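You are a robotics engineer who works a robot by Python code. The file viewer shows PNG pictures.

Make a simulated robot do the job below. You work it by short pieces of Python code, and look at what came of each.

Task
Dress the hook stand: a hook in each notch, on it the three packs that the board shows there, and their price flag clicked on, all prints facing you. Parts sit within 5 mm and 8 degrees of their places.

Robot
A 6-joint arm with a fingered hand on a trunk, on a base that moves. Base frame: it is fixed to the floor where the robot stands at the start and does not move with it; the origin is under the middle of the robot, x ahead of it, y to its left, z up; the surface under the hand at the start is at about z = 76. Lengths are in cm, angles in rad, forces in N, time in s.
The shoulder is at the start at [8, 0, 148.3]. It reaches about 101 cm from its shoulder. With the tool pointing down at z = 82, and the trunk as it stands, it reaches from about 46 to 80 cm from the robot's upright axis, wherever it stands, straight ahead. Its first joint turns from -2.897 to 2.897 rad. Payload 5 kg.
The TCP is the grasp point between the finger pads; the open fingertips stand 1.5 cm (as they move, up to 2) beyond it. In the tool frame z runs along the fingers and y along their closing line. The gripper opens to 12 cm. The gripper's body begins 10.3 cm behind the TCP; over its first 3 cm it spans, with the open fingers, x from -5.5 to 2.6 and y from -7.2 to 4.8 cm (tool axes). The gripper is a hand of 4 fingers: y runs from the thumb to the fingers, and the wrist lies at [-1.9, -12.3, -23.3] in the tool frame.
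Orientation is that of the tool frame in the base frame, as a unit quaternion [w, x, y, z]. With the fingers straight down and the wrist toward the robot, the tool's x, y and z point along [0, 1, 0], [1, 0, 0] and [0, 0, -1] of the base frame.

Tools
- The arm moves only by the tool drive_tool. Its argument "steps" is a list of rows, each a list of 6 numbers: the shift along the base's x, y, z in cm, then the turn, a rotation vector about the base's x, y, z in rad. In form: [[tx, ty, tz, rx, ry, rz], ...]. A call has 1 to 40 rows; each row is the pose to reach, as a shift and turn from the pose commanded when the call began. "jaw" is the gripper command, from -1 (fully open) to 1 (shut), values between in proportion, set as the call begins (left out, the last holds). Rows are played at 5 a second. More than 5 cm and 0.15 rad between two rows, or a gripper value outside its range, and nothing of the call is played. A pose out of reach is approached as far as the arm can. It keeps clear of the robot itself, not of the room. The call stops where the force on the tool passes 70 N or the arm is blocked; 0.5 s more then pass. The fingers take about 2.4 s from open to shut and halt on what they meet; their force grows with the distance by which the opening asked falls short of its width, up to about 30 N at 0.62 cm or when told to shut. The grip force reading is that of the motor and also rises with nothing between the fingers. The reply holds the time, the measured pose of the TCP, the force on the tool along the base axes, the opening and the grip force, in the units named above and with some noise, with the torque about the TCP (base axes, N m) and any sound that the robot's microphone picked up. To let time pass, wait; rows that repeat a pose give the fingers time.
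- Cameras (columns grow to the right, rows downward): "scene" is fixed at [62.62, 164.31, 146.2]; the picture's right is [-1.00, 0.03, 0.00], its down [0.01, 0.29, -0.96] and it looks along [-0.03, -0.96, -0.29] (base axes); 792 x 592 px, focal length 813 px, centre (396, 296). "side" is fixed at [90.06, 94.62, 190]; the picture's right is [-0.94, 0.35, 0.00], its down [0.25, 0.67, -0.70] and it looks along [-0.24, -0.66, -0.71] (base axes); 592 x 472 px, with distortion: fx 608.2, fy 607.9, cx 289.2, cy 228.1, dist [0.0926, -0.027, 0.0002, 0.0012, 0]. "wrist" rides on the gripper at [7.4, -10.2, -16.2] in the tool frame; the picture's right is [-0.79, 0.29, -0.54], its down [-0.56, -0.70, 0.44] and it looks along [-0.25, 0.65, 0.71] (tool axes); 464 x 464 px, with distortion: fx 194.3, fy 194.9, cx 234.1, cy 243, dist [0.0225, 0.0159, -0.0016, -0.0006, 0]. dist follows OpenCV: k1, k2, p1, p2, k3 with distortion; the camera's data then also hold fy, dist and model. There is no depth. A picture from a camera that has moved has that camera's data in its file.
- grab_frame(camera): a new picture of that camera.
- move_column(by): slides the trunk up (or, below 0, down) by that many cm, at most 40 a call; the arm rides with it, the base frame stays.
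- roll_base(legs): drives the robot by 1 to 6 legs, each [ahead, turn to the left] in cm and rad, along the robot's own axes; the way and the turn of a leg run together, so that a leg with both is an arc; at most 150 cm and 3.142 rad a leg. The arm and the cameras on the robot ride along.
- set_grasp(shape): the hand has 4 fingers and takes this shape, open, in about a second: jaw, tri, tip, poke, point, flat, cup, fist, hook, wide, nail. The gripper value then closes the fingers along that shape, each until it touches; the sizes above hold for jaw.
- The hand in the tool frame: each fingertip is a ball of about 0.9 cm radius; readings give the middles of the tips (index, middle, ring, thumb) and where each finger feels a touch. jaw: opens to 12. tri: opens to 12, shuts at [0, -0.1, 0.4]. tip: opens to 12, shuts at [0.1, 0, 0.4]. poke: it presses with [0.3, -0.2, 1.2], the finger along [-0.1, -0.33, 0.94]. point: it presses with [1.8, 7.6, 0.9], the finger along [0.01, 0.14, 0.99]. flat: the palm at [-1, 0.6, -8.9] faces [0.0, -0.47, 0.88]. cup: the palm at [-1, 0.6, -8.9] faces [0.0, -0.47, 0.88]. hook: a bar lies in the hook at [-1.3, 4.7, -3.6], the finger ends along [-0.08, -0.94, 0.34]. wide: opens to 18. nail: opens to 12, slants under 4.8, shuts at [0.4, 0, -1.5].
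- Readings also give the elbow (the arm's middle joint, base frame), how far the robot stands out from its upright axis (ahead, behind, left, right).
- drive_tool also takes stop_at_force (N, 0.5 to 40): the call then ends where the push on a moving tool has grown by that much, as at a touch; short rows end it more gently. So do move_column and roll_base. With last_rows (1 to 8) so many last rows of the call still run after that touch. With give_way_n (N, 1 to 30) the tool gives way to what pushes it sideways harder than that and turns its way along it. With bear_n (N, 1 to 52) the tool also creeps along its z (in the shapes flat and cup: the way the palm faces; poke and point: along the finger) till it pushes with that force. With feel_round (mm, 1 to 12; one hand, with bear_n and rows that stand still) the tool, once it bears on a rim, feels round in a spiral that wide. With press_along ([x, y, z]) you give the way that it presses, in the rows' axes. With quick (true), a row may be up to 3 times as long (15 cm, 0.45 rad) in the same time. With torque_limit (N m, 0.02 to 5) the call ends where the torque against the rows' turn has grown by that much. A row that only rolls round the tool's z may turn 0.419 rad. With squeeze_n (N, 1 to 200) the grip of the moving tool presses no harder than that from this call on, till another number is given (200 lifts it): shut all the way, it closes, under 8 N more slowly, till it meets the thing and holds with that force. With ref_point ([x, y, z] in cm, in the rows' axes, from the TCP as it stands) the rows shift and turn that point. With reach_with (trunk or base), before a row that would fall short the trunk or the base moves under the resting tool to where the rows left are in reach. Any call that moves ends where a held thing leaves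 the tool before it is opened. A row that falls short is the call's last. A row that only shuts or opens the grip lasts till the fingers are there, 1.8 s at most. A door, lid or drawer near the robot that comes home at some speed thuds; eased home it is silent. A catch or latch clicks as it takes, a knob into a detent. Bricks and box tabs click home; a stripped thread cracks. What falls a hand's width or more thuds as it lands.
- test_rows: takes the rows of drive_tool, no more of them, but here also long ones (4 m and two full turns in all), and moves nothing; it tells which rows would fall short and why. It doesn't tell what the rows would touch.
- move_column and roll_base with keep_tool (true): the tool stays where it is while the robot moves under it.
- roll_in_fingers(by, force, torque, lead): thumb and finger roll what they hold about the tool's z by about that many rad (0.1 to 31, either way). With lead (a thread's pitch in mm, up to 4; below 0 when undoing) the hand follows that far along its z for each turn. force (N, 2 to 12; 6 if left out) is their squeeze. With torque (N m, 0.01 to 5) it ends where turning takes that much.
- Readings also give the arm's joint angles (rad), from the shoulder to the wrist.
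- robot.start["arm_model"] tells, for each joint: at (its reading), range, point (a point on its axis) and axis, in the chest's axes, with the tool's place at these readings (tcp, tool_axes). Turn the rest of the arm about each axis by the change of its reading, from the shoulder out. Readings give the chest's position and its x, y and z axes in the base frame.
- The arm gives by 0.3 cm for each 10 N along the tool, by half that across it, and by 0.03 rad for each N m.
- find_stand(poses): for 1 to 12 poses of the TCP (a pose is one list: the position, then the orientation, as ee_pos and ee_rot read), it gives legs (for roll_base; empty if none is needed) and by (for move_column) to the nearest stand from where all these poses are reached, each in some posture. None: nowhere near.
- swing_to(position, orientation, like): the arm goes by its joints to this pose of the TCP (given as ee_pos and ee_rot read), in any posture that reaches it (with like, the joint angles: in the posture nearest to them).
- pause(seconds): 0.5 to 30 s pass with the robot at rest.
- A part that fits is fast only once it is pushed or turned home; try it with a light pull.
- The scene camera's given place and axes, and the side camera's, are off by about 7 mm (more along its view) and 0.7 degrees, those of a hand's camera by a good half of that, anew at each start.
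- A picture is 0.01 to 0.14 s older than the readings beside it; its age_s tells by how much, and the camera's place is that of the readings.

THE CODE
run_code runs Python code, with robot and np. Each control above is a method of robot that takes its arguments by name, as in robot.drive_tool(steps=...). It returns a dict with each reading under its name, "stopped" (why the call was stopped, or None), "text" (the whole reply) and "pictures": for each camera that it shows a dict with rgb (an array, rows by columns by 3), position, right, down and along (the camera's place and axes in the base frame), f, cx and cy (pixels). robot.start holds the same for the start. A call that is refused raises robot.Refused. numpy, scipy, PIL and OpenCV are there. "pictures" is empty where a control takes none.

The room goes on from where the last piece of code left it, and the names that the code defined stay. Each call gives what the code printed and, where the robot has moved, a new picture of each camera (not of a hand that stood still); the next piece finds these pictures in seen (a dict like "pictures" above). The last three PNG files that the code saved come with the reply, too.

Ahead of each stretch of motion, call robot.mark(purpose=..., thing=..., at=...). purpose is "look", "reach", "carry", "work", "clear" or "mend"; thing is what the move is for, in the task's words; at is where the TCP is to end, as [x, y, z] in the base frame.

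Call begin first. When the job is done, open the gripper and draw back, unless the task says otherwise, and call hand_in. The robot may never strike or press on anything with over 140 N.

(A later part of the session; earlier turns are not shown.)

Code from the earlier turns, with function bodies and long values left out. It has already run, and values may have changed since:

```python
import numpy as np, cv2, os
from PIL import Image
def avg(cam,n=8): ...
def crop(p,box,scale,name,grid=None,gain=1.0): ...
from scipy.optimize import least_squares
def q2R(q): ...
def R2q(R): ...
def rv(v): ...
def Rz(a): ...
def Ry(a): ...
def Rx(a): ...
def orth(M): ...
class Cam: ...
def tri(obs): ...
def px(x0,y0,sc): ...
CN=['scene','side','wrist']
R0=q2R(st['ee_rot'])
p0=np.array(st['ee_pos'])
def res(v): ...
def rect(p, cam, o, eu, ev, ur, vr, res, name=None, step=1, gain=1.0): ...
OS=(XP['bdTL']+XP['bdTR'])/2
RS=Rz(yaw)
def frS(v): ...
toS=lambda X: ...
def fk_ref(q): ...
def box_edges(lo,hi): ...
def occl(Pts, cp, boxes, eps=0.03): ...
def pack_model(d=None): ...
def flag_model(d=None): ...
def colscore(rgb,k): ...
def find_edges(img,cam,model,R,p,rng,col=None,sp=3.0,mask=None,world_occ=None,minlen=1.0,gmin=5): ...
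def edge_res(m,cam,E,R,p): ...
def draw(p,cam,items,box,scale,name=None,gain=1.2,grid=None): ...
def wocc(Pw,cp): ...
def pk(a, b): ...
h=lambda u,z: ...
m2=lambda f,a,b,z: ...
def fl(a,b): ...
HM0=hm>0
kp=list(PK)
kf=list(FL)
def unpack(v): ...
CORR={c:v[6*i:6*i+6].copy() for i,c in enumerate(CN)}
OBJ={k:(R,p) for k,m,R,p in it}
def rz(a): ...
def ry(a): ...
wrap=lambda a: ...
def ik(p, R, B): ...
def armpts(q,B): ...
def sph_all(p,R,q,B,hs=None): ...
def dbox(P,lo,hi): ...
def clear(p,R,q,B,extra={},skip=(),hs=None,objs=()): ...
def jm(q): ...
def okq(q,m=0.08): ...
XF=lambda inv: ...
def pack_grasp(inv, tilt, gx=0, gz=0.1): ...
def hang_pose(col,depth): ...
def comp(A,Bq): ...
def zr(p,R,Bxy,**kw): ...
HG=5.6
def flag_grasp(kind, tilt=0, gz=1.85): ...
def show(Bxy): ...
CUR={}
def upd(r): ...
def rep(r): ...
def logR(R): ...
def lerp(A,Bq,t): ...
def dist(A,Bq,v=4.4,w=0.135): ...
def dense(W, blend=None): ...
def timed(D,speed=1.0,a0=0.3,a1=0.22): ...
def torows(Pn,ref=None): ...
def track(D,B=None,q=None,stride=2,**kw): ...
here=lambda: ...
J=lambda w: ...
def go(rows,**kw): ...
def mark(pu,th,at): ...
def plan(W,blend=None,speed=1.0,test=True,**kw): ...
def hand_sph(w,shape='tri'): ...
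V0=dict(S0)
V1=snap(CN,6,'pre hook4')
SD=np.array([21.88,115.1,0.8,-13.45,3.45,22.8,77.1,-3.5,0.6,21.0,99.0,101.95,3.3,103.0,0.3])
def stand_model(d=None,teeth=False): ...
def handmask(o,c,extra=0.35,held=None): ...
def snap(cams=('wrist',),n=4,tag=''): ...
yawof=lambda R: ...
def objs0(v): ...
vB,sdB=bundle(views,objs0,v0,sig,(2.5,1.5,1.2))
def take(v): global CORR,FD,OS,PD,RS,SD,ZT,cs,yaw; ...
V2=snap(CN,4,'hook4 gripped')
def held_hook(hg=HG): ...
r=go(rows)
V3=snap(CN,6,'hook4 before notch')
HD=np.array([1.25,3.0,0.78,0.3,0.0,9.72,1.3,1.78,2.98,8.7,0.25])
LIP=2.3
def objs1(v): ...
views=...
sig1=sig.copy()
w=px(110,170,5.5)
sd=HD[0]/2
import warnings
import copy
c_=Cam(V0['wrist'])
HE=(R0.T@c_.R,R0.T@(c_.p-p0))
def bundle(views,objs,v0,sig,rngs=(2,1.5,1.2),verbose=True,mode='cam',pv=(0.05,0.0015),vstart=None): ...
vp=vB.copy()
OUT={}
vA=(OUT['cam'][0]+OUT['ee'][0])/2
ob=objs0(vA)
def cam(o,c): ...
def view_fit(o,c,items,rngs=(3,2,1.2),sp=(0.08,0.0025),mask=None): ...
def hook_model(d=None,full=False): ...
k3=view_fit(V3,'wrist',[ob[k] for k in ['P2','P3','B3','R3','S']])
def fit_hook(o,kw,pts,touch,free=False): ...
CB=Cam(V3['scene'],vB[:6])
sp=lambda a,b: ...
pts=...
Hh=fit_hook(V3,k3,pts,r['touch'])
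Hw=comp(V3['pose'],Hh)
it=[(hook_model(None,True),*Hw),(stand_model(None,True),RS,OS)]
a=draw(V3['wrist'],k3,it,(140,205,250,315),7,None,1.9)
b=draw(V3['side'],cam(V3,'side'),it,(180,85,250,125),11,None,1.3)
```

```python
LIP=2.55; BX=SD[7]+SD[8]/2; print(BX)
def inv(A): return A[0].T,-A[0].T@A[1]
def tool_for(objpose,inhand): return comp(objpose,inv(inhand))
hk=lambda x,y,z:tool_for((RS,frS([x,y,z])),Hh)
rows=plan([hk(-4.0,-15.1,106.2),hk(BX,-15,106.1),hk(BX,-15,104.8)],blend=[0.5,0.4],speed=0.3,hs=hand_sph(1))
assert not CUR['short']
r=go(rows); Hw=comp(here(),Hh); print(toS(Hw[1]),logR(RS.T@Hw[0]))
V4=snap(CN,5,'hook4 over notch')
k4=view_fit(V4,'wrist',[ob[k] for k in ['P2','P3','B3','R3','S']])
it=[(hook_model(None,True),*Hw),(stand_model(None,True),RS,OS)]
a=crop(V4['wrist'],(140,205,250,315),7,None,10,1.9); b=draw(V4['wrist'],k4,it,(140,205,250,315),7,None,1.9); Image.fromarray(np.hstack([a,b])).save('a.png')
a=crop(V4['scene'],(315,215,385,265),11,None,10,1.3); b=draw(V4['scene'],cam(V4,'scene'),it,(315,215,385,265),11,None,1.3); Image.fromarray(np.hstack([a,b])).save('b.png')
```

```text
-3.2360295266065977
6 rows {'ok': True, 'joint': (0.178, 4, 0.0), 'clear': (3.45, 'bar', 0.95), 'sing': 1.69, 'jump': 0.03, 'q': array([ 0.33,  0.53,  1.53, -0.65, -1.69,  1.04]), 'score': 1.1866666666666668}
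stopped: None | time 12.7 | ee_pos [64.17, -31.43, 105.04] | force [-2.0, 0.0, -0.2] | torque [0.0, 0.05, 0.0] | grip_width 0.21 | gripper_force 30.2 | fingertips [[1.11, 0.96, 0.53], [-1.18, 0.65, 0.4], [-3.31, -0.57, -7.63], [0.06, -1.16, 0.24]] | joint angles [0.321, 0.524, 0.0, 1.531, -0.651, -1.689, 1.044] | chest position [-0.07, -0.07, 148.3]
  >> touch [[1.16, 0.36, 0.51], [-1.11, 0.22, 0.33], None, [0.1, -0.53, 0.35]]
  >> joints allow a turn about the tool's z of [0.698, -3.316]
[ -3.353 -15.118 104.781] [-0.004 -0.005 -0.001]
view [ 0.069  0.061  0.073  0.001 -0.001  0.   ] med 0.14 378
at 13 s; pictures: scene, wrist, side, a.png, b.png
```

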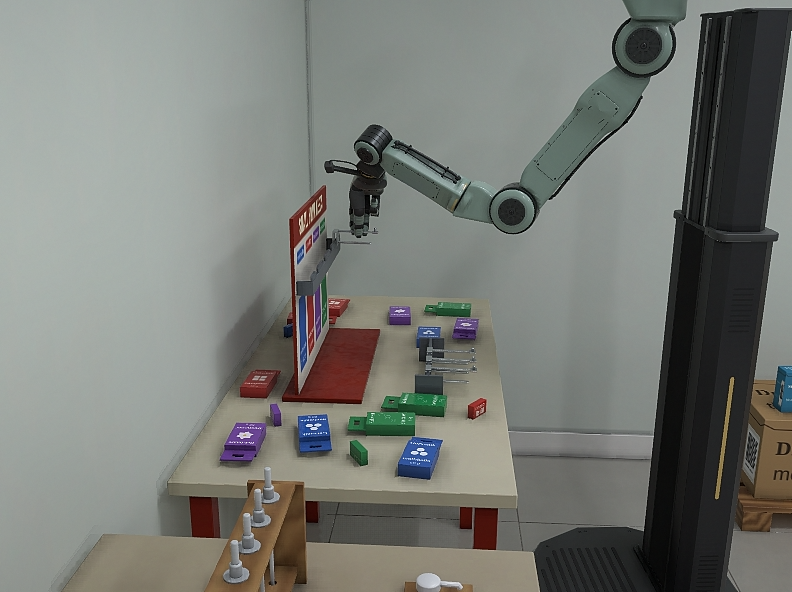

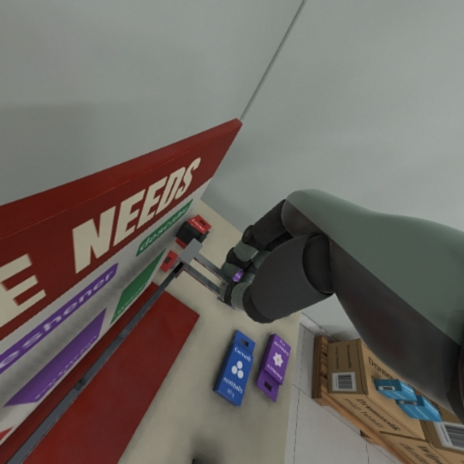

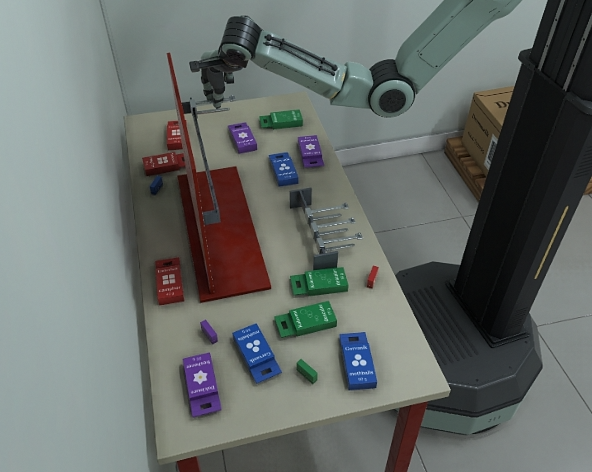

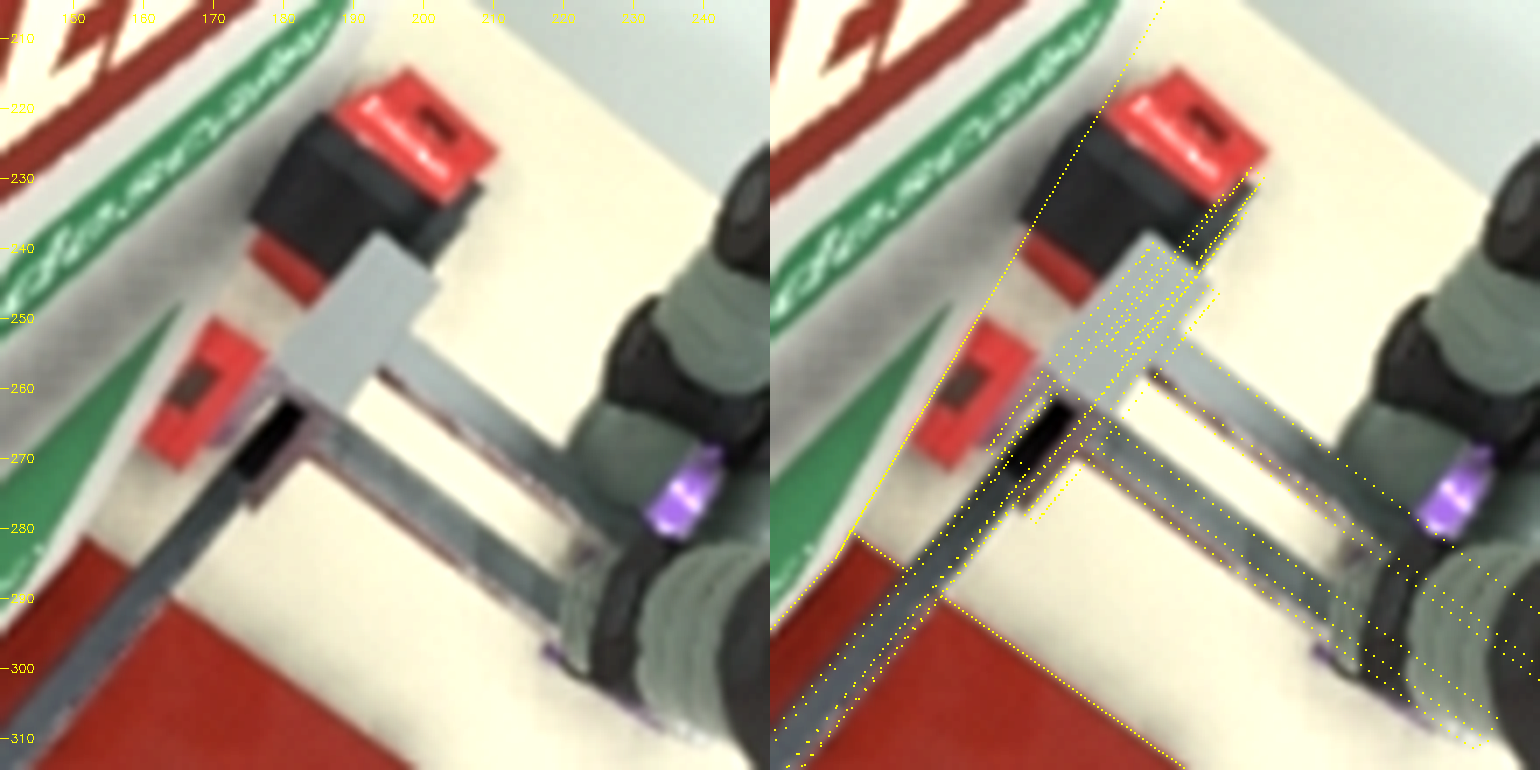

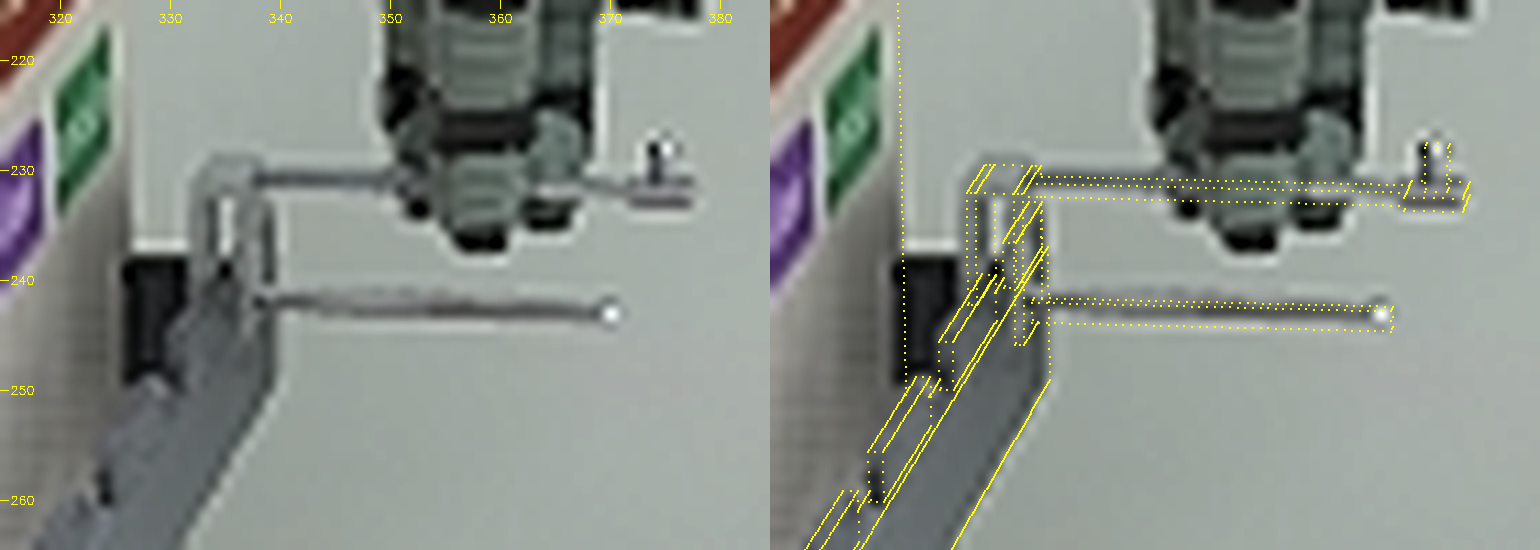

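```python
def srows(pts,rot=None):
    return [[float(x) for x in np.r_[RS@np.array(p,float),np.zeros(3) if rot is None else rot]] for p in pts]
rows=srows([[-0.08,0.06,-0.25],[-0.1,0.08,-0.6]]+[[-0.1,0.08,-z] for z in (0.95,1.3,1.6,1.9,2.15,2.4,2.6,2.8,2.95)])
r=go(rows,stop_at_force=2.5); Hw=comp(here(),Hh); print(toS(Hw[1]),logR(RS.T@Hw[0]))
V5=snap(CN,5,'hook4 lowered')
it=[(hook_model(None,True),*Hw),(stand_model(None,True),RS,OS)]
a=crop(V5['wrist'],(140,205,250,315),5.5,None,10,1.9); b=crop(V5['scene'],(315,215,385,270),11,None,10,1.3); Image.fromarray(np.hstack([a,b])).save('a.png')
```

```text
stopped: stopped in row 4: the force on the tool changed by as much as was asked; the commanded pose now lies on the row's line, as far along as the tool got | time 13.9 | ee_pos [64.12, -31.17, 104.76] | force [-2.9, 0.3, 1.5] | torque [-0.04, 0.0, -0.03] | grip_width 0.16 | gripper_force 30.2 | fingertips [[1.11, 0.96, 0.53], [-1.0, 0.73, 0.47], [-3.31, -0.57, -7.63], [0.06, -1.16, 0.24]] | joint angles [0.321, 0.515, 0.0, 1.531, -0.651, -1.682, 1.051] | chest position [-0.08, -0.08, 148.3]
  >> touch [[1.22, 0.41, 0.4], [-0.92, 0.26, 0.37], None, [0.04, -0.47, 0.29]]
  >> joints allow a turn about the tool's z of [0.698, -3.316]
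  >> stopped in row 4 the force on the tool changed by as much as was asked; the commanded pose now lies on the row's line, as far along as the tool got
[ -3.429 -14.864 104.511] [-0.002 -0.007 -0.001]
at 14 s; pictures: scene, wrist, side, a.png
```

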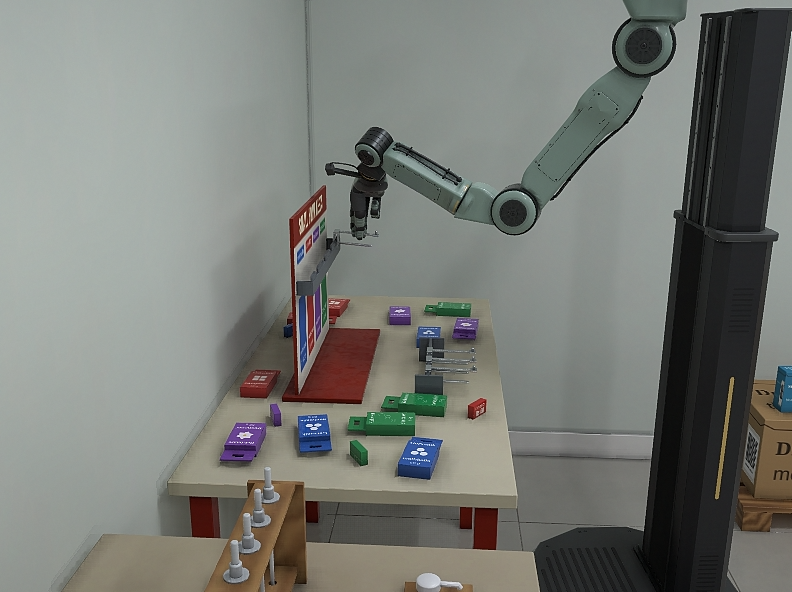

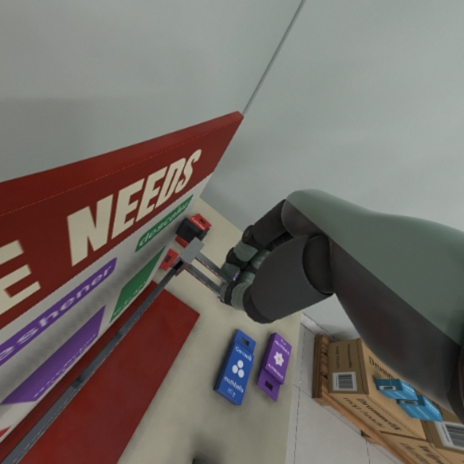

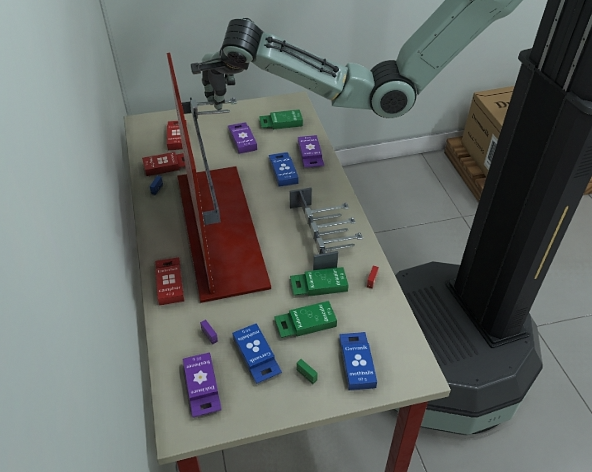

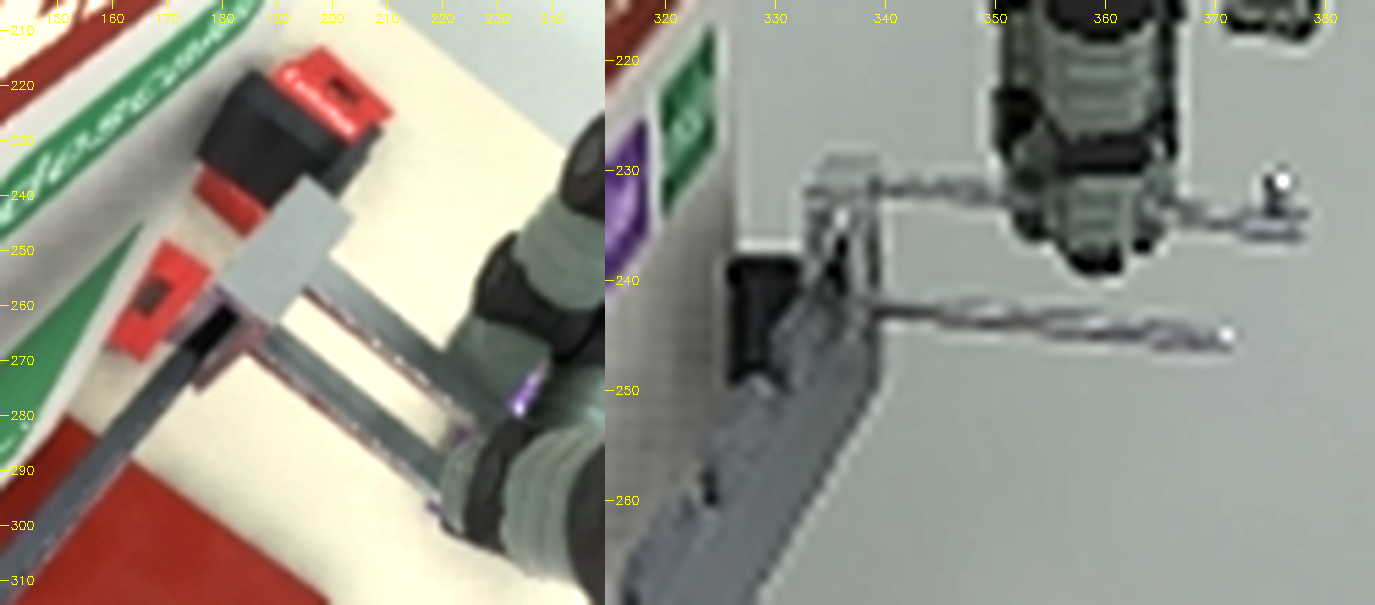

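```python
mark('mend','hook',CUR['p']+RS@[-0.25,0,0.1])
r=go(srows([[-0.25,-0.05,0.1]]*3)); Hw=comp(here(),Hh); print(toS(Hw[1]),logR(RS.T@Hw[0]))
V6=snap(CN,6,'hook4 eased')
a=crop(V6['wrist'],(160,228,230,298),11,None,10,1.7); b=crop(V6['scene'],(325,220,385,255),11,None,10,1.3);c=crop(V6['side'],(185,90,245,125),11,None,10,1.3); Image.fromarray(np.hstack([a,np.vstack([b,c])])).save('a.png')
```

```text
stopped: None | time 14.6 | ee_pos [64.03, -31.29, 104.68] | force [2.9, 1.0, -1.1] | torque [0.0, -0.04, -0.06] | grip_width 0.16 | gripper_force 30.3 | fingertips [[1.11, 0.96, 0.53], [-1.0, 0.73, 0.47], [-3.31, -0.57, -7.63], [0.06, -1.16, 0.24]] | joint angles [0.323, 0.51, 0.0, 1.541, -0.649, -1.686, 1.047] | chest position [0.08, 0.06, 148.36]
  >> mean force [2.78, -0.01, -0.93]
  >> touch [[1.19, 0.33, 0.47], [-0.91, 0.19, 0.43], None, [0.04, -0.51, 0.32]]
  >> joints allow a turn about the tool's z of [0.698, -3.316]
[ -3.506 -14.992 104.431] [-0.002 -0.007 -0.001]
at 15 s; pictures: scene, wrist, side, a.png
```

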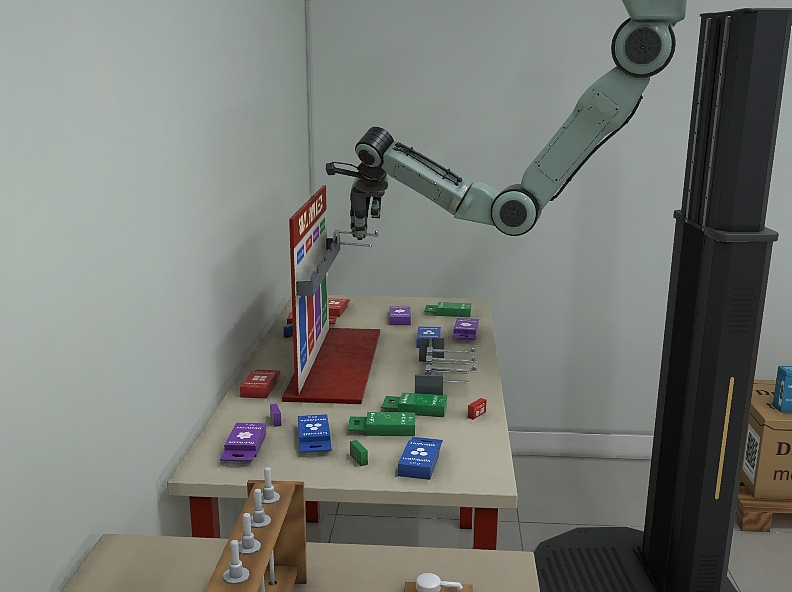

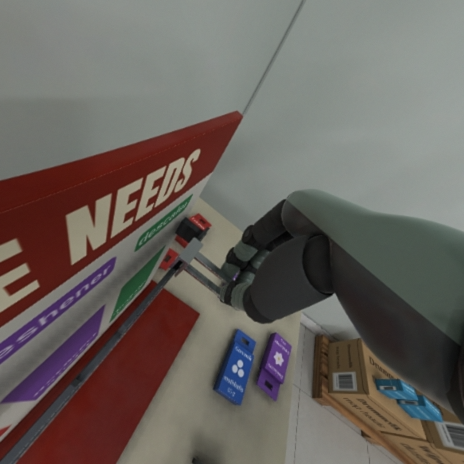

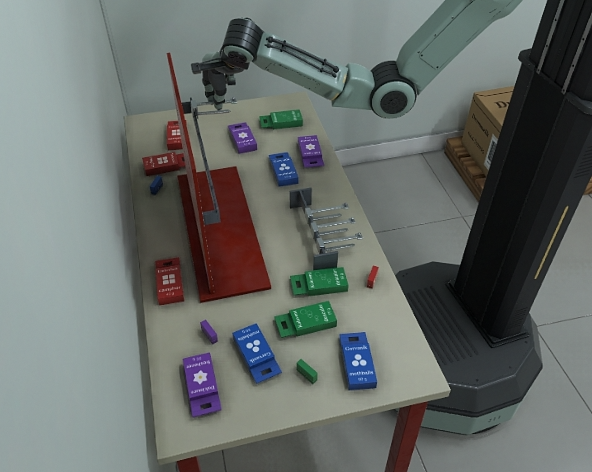

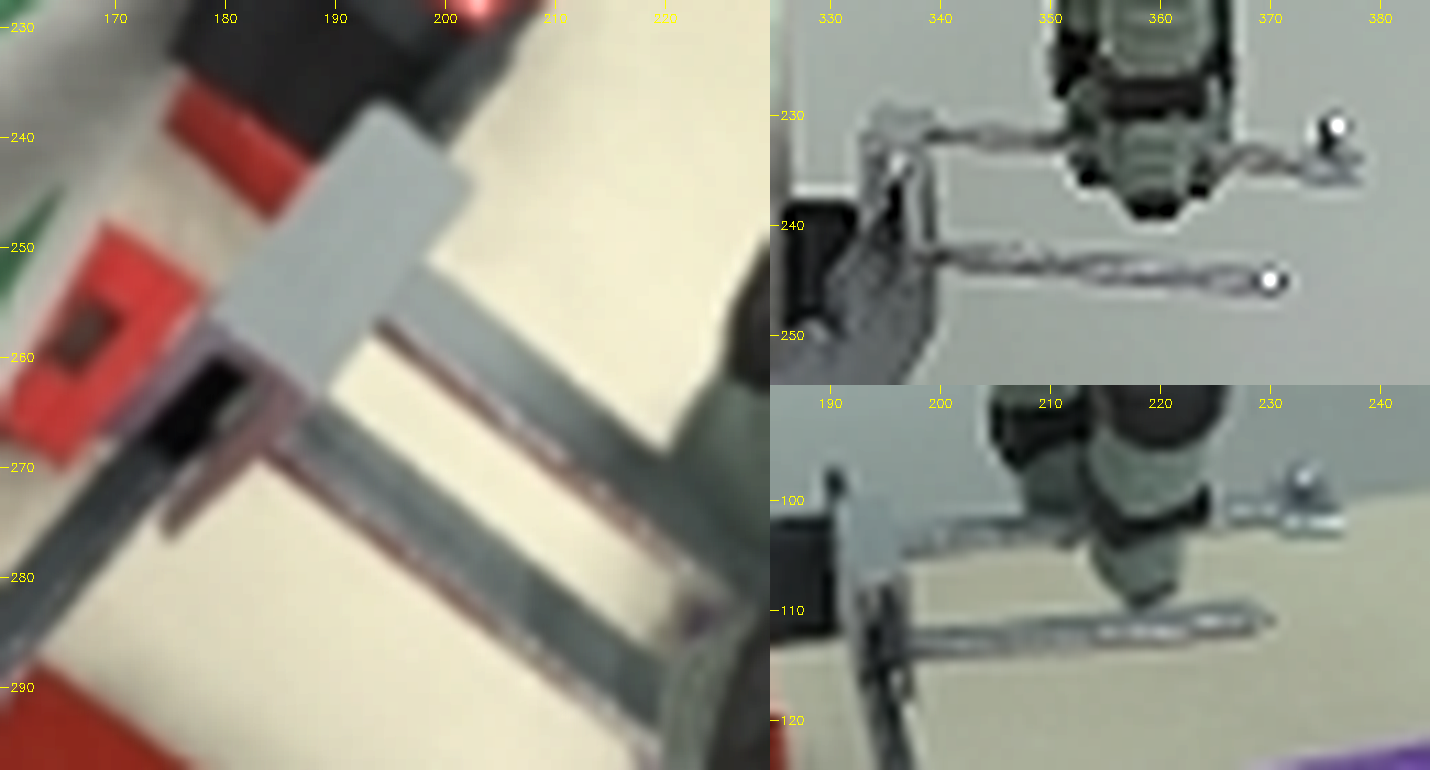

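```python
def about(pt,rot,shift,n=2):
    # rows that turn the tool about a fixed point and shift it
    out=[]
    for t in np.arange(1,n+1)/n:
        R=rv(np.array(rot)*t); out.append([float(x) for x in np.r_[pt+R@(CUR['p']-pt)+np.array(shift)*t-CUR['p'],np.array(rot)*t]])
    return out
mark('carry','hook',CUR['p']+[0,0,-2.2])
rows=about(frS([-3.25,-15,101.9]),RS@[0,0.04,0],RS@[0.1,0,0],2); rows+=[rows[-1]]*2
r=go(rows); print(toS(CUR['p']))
```

```text
stopped: None | time 15.9 | ee_pos [64.0, -31.3, 104.95] | force [0.5, 0.4, -0.3] | torque [0.0, 0.01, -0.03] | grip_width 0.03 | gripper_force 29.9 | fingertips [[1.11, 0.96, 0.53], [-1.17, 0.77, 0.51], [-3.31, -0.57, -7.63], [0.03, -1.16, 0.4]] | joint angles [0.319, 0.538, 0.0, 1.504, -0.665, -1.71, 1.028] | chest position [0.04, 0.04, 148.37]
  >> mean force [0.07, -0.19, -0.6]
  >> touch [[1.23, 0.38, 0.54], [-1.01, 0.13, 0.35], None, [-0.11, -0.55, 0.3]]
  >> joints allow a turn about the tool's z of [0.698, -3.142]
[ -9.156 -15.098 104.95 ]
at 16 s; pictures: scene, wrist, side
```

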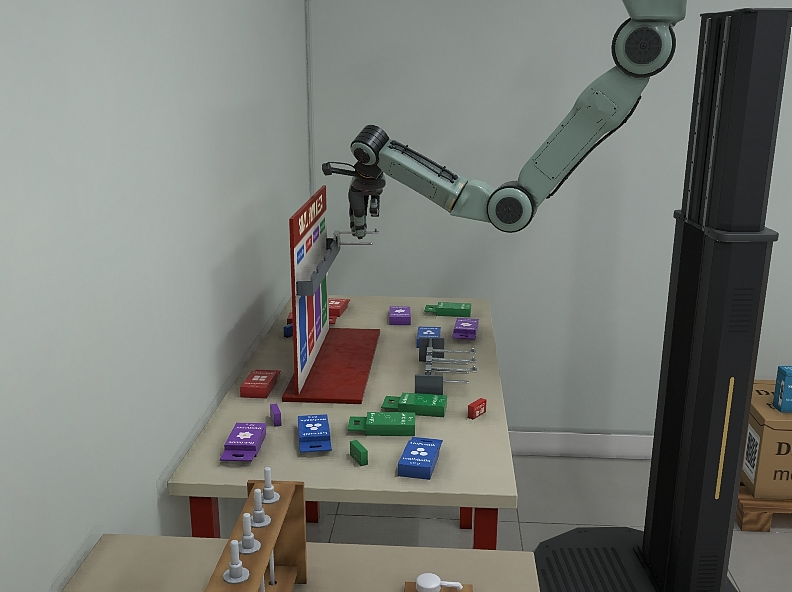

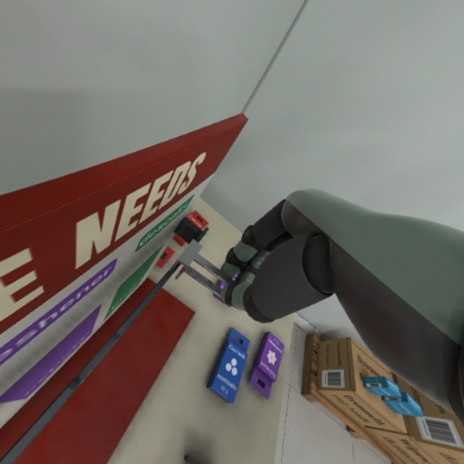

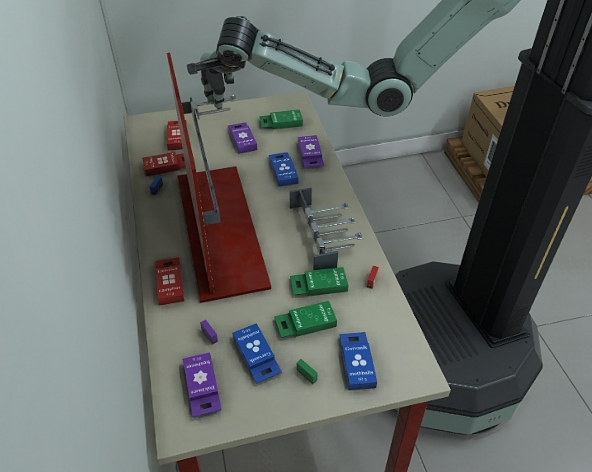

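```python
rows=srows([[0,0,-z] for z in (0.2,0.5,0.85,1.2,1.5,1.8,2.05,2.25,2.4,2.4,2.4)])
r=go(rows,stop_at_force=2.0); print(toS(CUR['p']))
def look_hook(ny=-15):
    o=snap(CN,4,'hook'); c=frS([-7,ny,102]); us=cam(o,'scene').proj(c); ud=cam(o,'side').proj(c)
    a=crop(o['wrist'],(155,222,235,302),8.25,None,10,1.7); b=crop(o['scene'],(int(us[0])-30,int(us[1])-16,int(us[0])+36,int(us[1])+17),10,None,10,1.3);c=crop(o['side'],(int(ud[0])-30,int(ud[1])-16,int(ud[0])+36,int(ud[1])+17),10,None,10,1.3); Image.fromarray(np.hstack([a,np.vstack([b,c])])).save('a.png'); return o
V7=look_hook()
```

```text
stopped: stopped in row 9: the force on the tool changed by as much as was asked; the commanded pose now lies on the row's line, as far along as the tool got | time 18.1 | ee_pos [64.07, -31.28, 102.84] | force [1.6, -0.8, 0.2] | torque [-0.03, 0.0, -0.07] | grip_width 0.0 | gripper_force 29.9 | fingertips [[1.0, 0.59, 0.41], [-1.23, 0.1, 0.27], [-3.31, -0.57, -7.63], [0.0, -0.46, 0.1]] | joint angles [0.318, 0.52, 0.0, 1.47, -0.661, -1.67, 1.061] | chest position [0.05, 0.05, 148.37]
  >> touch [[1.3, 0.8, -1.31], None, None, None]
  >> joints allow a turn about the tool's z of [0.873, -3.142]
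  >> stopped in row 9 the force on the tool changed by as much as was asked; the commanded pose now lies on the row's line, as far along as the tool got
[ -9.089 -15.071 102.84 ]
at 18 s; pictures: scene, wrist, side, a.png
```

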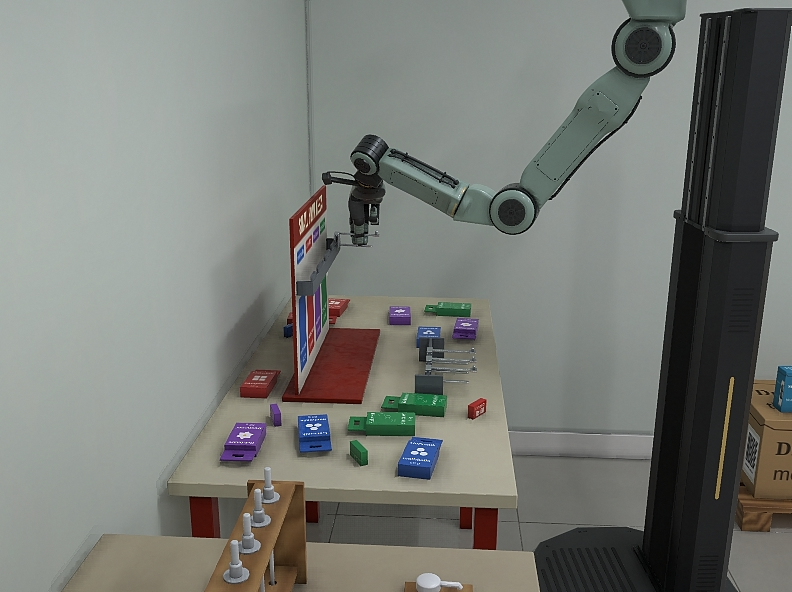

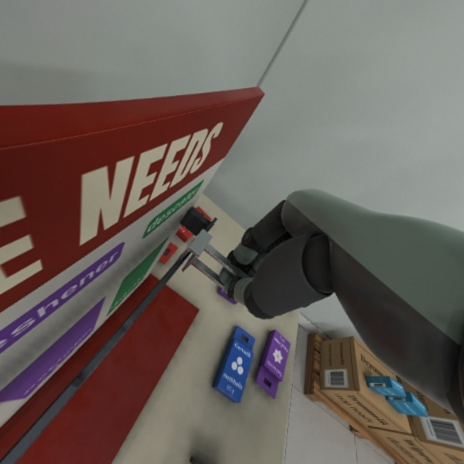

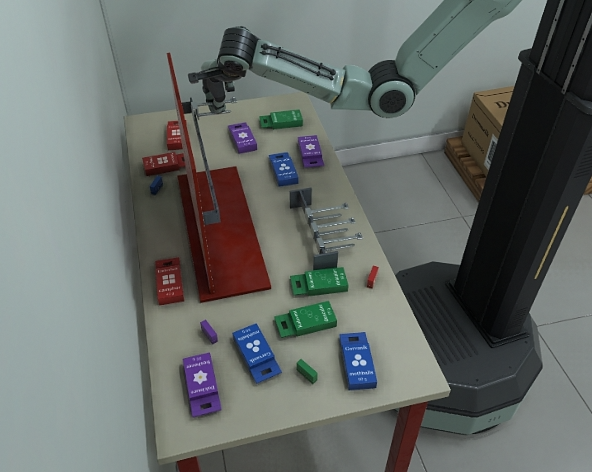

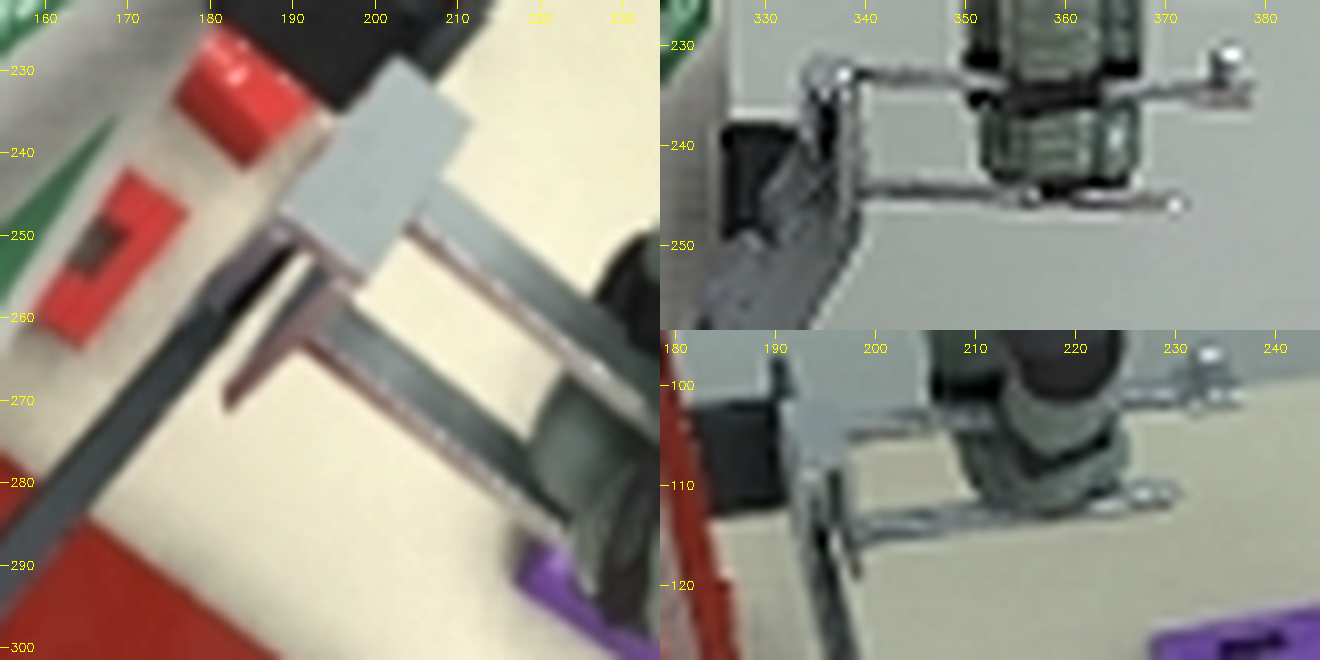

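```python
def fit_free(o,kw,pts,start,prior=(1.0,0.2)):
    cm={c:cam(o,c) for c in CN if c in o}; cm['wrist']=kw
    pose=lambda x:(RS@rv(x[3:6]),frS(np.array(start)+x[:3]))
    def f(x):
        R,p=pose(x); return np.r_[np.concatenate([(cm[c].proj(p+R@np.array(X))-np.array(u))/0.4 for c,X,u in pts]),x[:3]/prior[0],x[3:]/prior[1]]
    s=least_squares(f,np.zeros(6),loss='soft_l1'); print('res',f(s.x)[:-6].round(1)); print('pose',np.array(start)+s.x[:3],s.x[3:],'sd',np.sqrt(np.diag(np.linalg.inv(s.jac.T@s.jac)))); return pose(s.x)
k7=view_fit(V7,'wrist',[ob[k] for k in ['P3','B3','S']])
w=px(155,222,8.25)
pts=[('wrist',[sd,-1.5,0],w(398,55)),('wrist',[-sd,-1.5,0],w(473,123)),('wrist',[sd,1.5,0],w(283,209)),('wrist',[-sd,1.5,0],w(363,275)),('wrist',[-sd+.1,1.5,-3.45],w(228,408)),
('scene',[-8.5,0,-3.0],(371,245.9)),('scene',[-1,0,-3.0],(340,244.7)),('scene',[-1,0,-0.15],(340,233.2)),('scene',[-9.72,0,-0.15],(375.7,235)),
('side',[-8.5,0,-3.0],(229.3,111)),('side',[-9.72,0,0.9],(233.5,97.2))]
H7=fit_free(V7,k7,pts,[-3.3,-15,104.4])
V7b=snap(CN,12,'caged')
it=[(hook_model(None,True),*H7),(stand_model(None,True),RS,OS)]
a=crop(V7b['wrist'],(165,215,245,305),9,None,10,2.0); b=draw(V7b['wrist'],k7,it,(165,215,245,305),9,None,2.0); Image.fromarray(np.hstack([a,b])).save('a.png')
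a=crop(V7b['scene'],(320,220,385,260),11,None,10,1.5); b=draw(V7b['scene'],cam(V7,'scene'),it,(320,220,385,260),11,None,1.5)
c=crop(V7b['side'],(180,88,245,128),11,None,10,1.5); d=draw(V7b['side'],cam(V7,'side'),it,(180,88,245,128),11,None,1.5); Image.fromarray(np.vstack([np.hstack([a,b]),np.hstack([c,d])])).save('b.png')
print((H7[1]-CUR['p'])@CUR['R'])
```

```text
view [ 0.003  0.061  0.055  0.001 -0.001  0.   ] med 0.15 357
res [-0.5  0.6  0.9  0.2 -2.2 -1.   1.3  1.2 -0.3 -0.9 -0.8  0.3  0.9 -0.1  1.4  0.1  0.7 -0.5 -0.7  0.6 -1.2 -1. ]
pose [ -3.556 -15.066 104.368] [ 0.048 -0.03   0.021] sd [0.027 0.074 0.077 0.023 0.011 0.017]
[ 5.515  0.779 -1.384]
at 18 s; pictures: a.png, b.png
```

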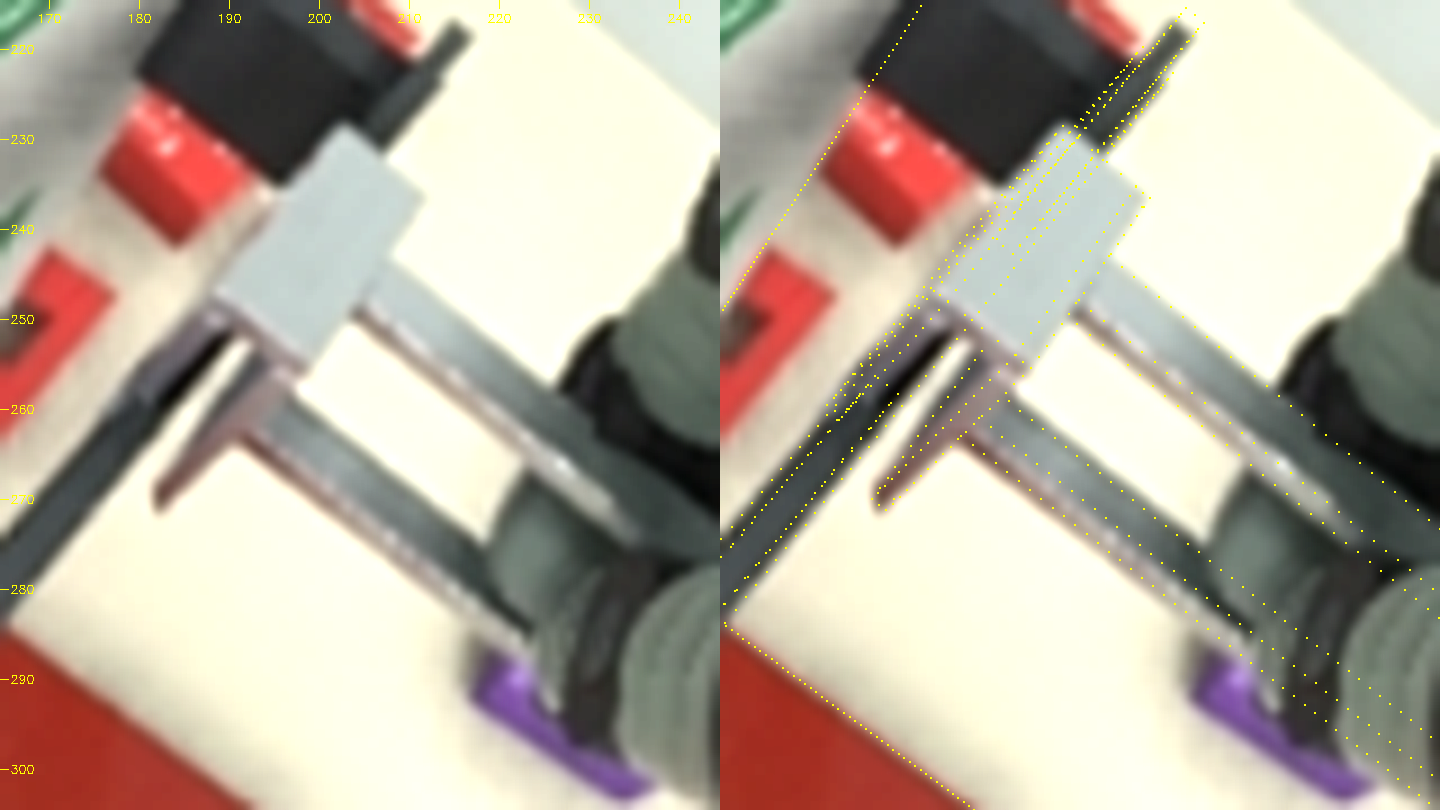

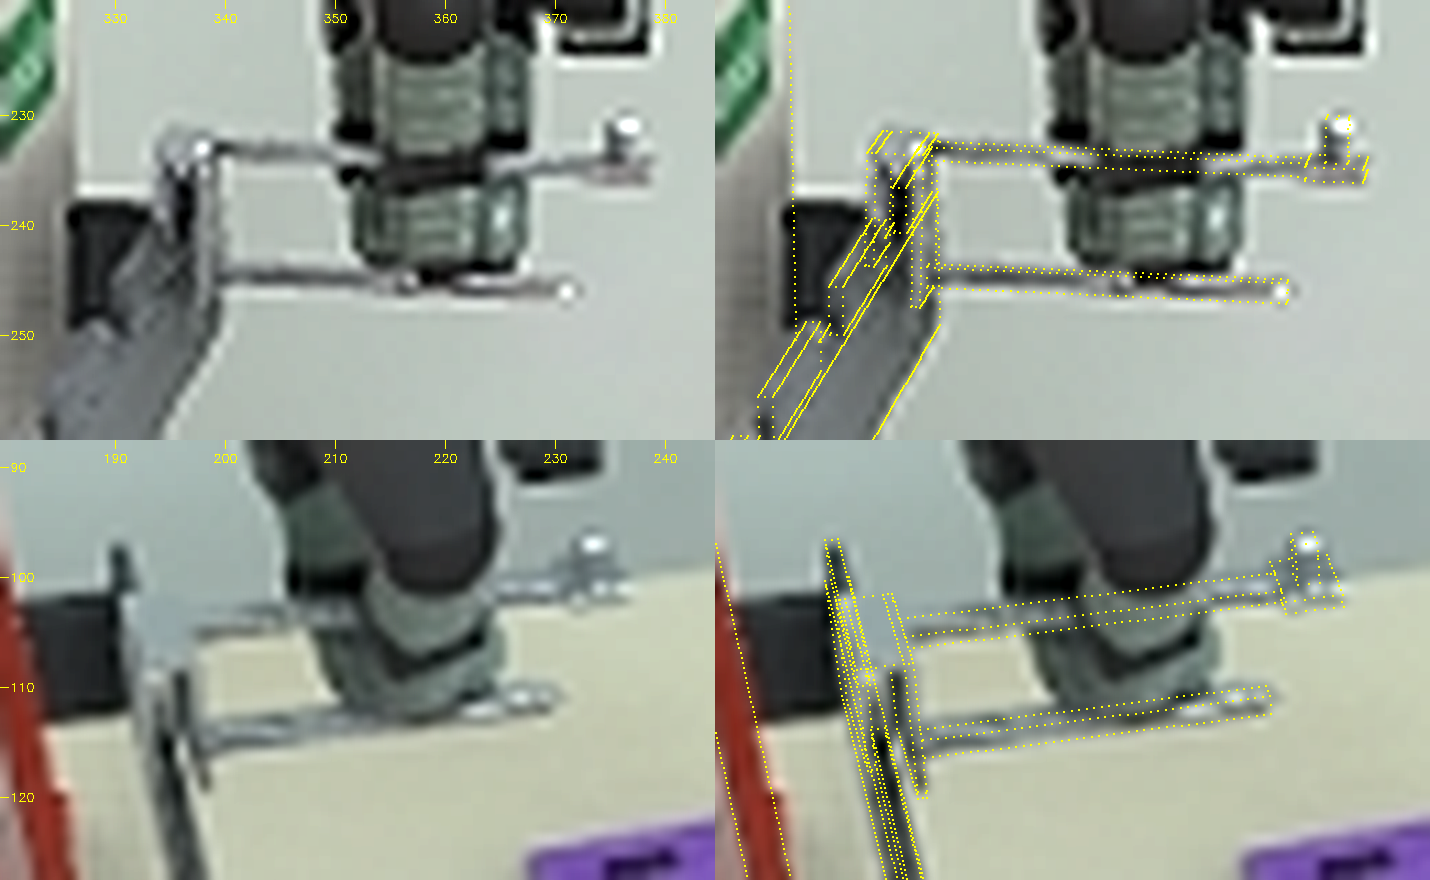

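```python
LIP=2.42
mark('mend','hook',CUR['p']+RS@[0.3,-0.05,0])
r=go(srows([[0.12,-0.03,0.05],[0.24,-0.05,0.05],[0.32,-0.06,0.0],[0.32,-0.06,0],[0.32,-0.06,0]])); print(toS(CUR['p']))
V8=look_hook()
```

```text
stopped: None | time 19.2 | ee_pos [64.29, -31.33, 102.74] | force [-2.6, -0.6, -0.2] | torque [0.02, 0.0, -0.03] | grip_width 0.0 | gripper_force 29.9 | fingertips [[1.0, 0.59, 0.41], [-1.23, 0.1, 0.27], [-3.31, -0.57, -7.63], [0.0, -0.46, 0.1]] | joint angles [0.318, 0.529, 0.0, 1.454, -0.66, -1.663, 1.065] | chest position [0.04, 0.02, 148.33]
  >> mean force [-1.54, 0.14, -0.23]
  >> touch [[1.28, 0.67, -1.28], None, None, None]
  >> joints allow a turn about the tool's z of [1.222, -3.142]
[ -8.865 -15.097 102.74 ]
at 19 s; pictures: scene, wrist, side, a.png
```

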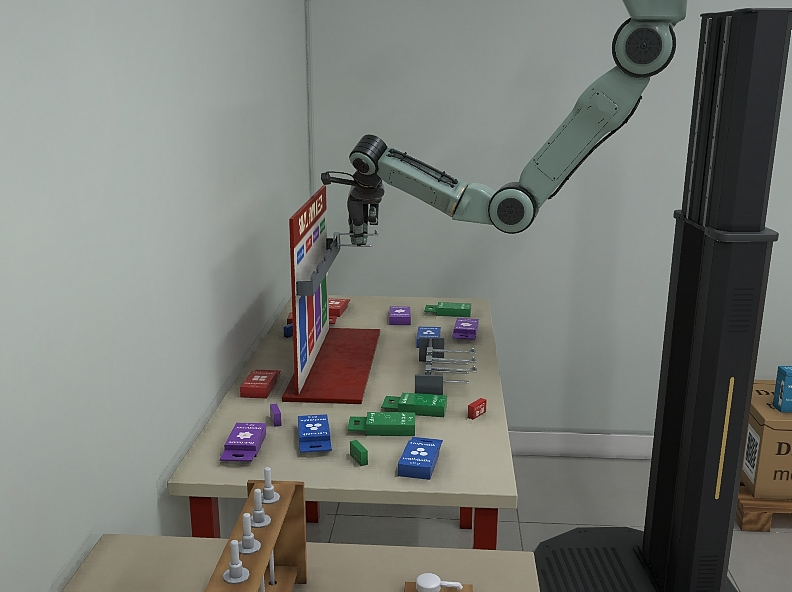

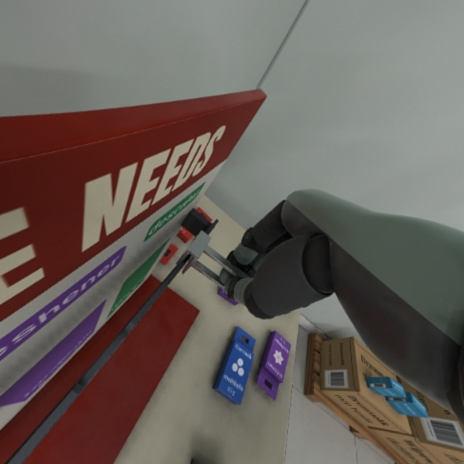

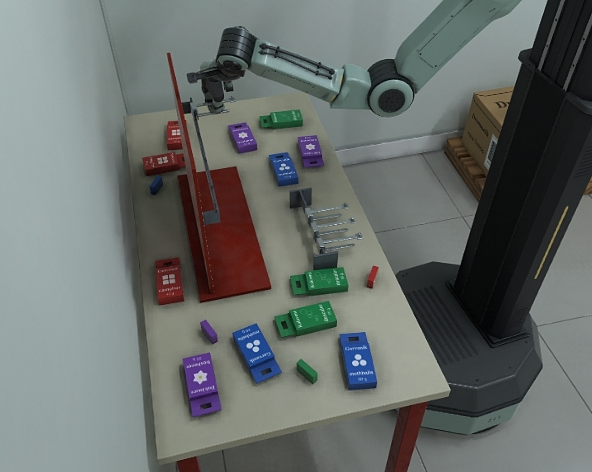

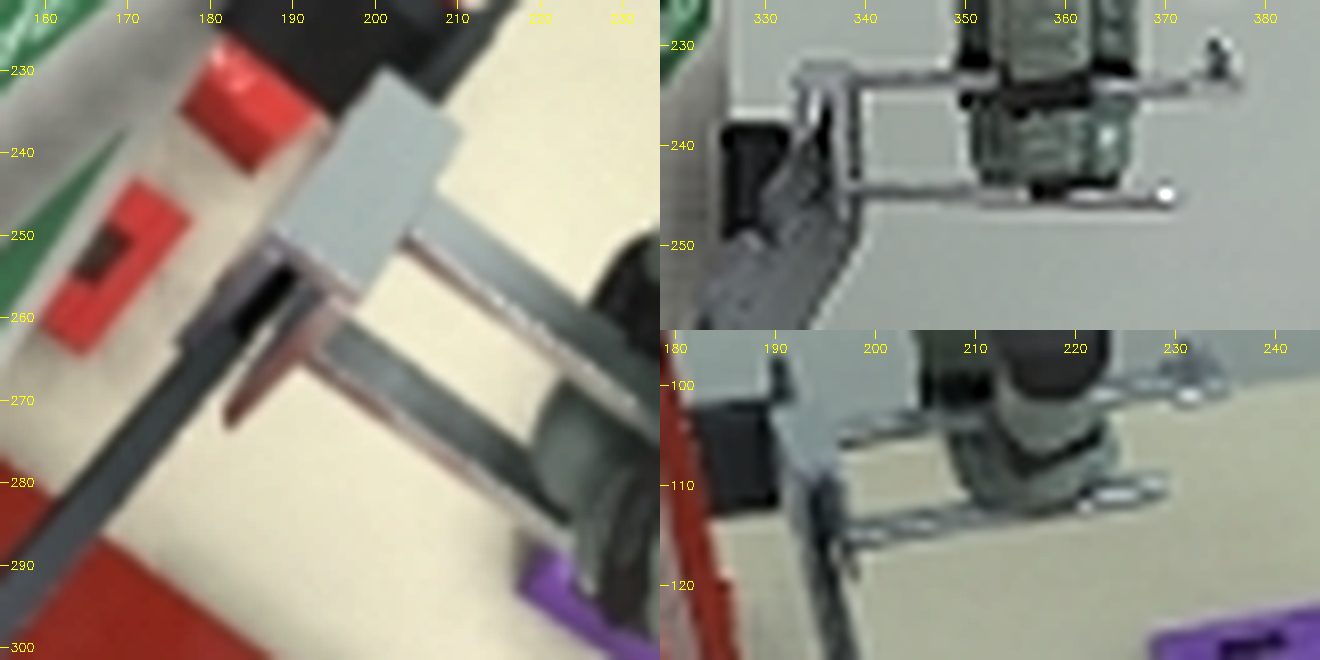

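```python
V8b=snap(CN,12,'caged2'); k8=view_fit(V8b,'wrist',[ob[k] for k in ['P3','B3','S']])
pts=[('wrist',[sd,-1.5,0],w(383,65)),('wrist',[-sd,-1.5,0],w(465,128)),('wrist',[sd,1.5,0],w(270,220)),('wrist',[-sd,1.5,0],w(358,292)),('wrist',[-sd+.1,1.5,-3.45],w(227,428)),('wrist',[sd-.1,1.5,-LIP],w(182,345)),
('scene',[-8.5,0,-3.0],(370,245.2)),('scene',[-1,0,-3.0],(339.5,244.7)),('scene',[-1,0,-0.15],(339.5,233.6)),('scene',[-9.72,0,-0.15],(375.3,234.2))]
H8=fit_free(V8b,k8,pts,[-3.3,-15,104.4])
it=[(hook_model(None,True),*H8),(stand_model(None,True),RS,OS)]
a=crop(V8b['wrist'],(165,215,235,290),11,None,10,2.0); b=draw(V8b['wrist'],k8,it,(165,215,235,290),11,None,2.0); Image.fromarray(np.hstack([a,b])).save('a.png')
print((H8[1]-CUR['p'])@CUR['R'])
r=robot.pause(seconds=0.5); rep(r)
```

```text
view [-0.019  0.04   0.046 -0.001 -0.001  0.002] med 0.14 370
res [-0.5  0.7 -0.3  0.9 -0.5  0.6  1.7 -0.1 -0.9 -0.6  1.1 -3.1  0.   0.1  0.2  0.2  0.2 -0.8 -0.6 -0.9]
pose [ -3.315 -14.995 104.343] [ 0.07  -0.008  0.059] sd [0.021 0.067 0.081 0.017 0.011 0.016]
[ 5.546  0.687 -1.466]
stopped: None | time 19.7 | ee_pos [64.3, -31.33, 102.73] | force [-1.2, 0.7, -0.3] | torque [0.0, 0.04, -0.04] | grip_width 0.0 | gripper_force 29.8 | fingertips [[1.0, 0.59, 0.41], [-1.23, 0.1, 0.27], [-3.31, -0.57, -7.63], [0.0, -0.46, 0.1]] | joint angles [0.318, 0.529, 0.0, 1.454, -0.66, -1.663, 1.065] | chest position [0.05, 0.01, 148.33]
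  >> mean force [-1.17, -0.4, -0.22]
  >> touch [[1.3, 0.69, -1.34], None, None, None]
at 20 s; pictures: scene, wrist, side, a.png
```

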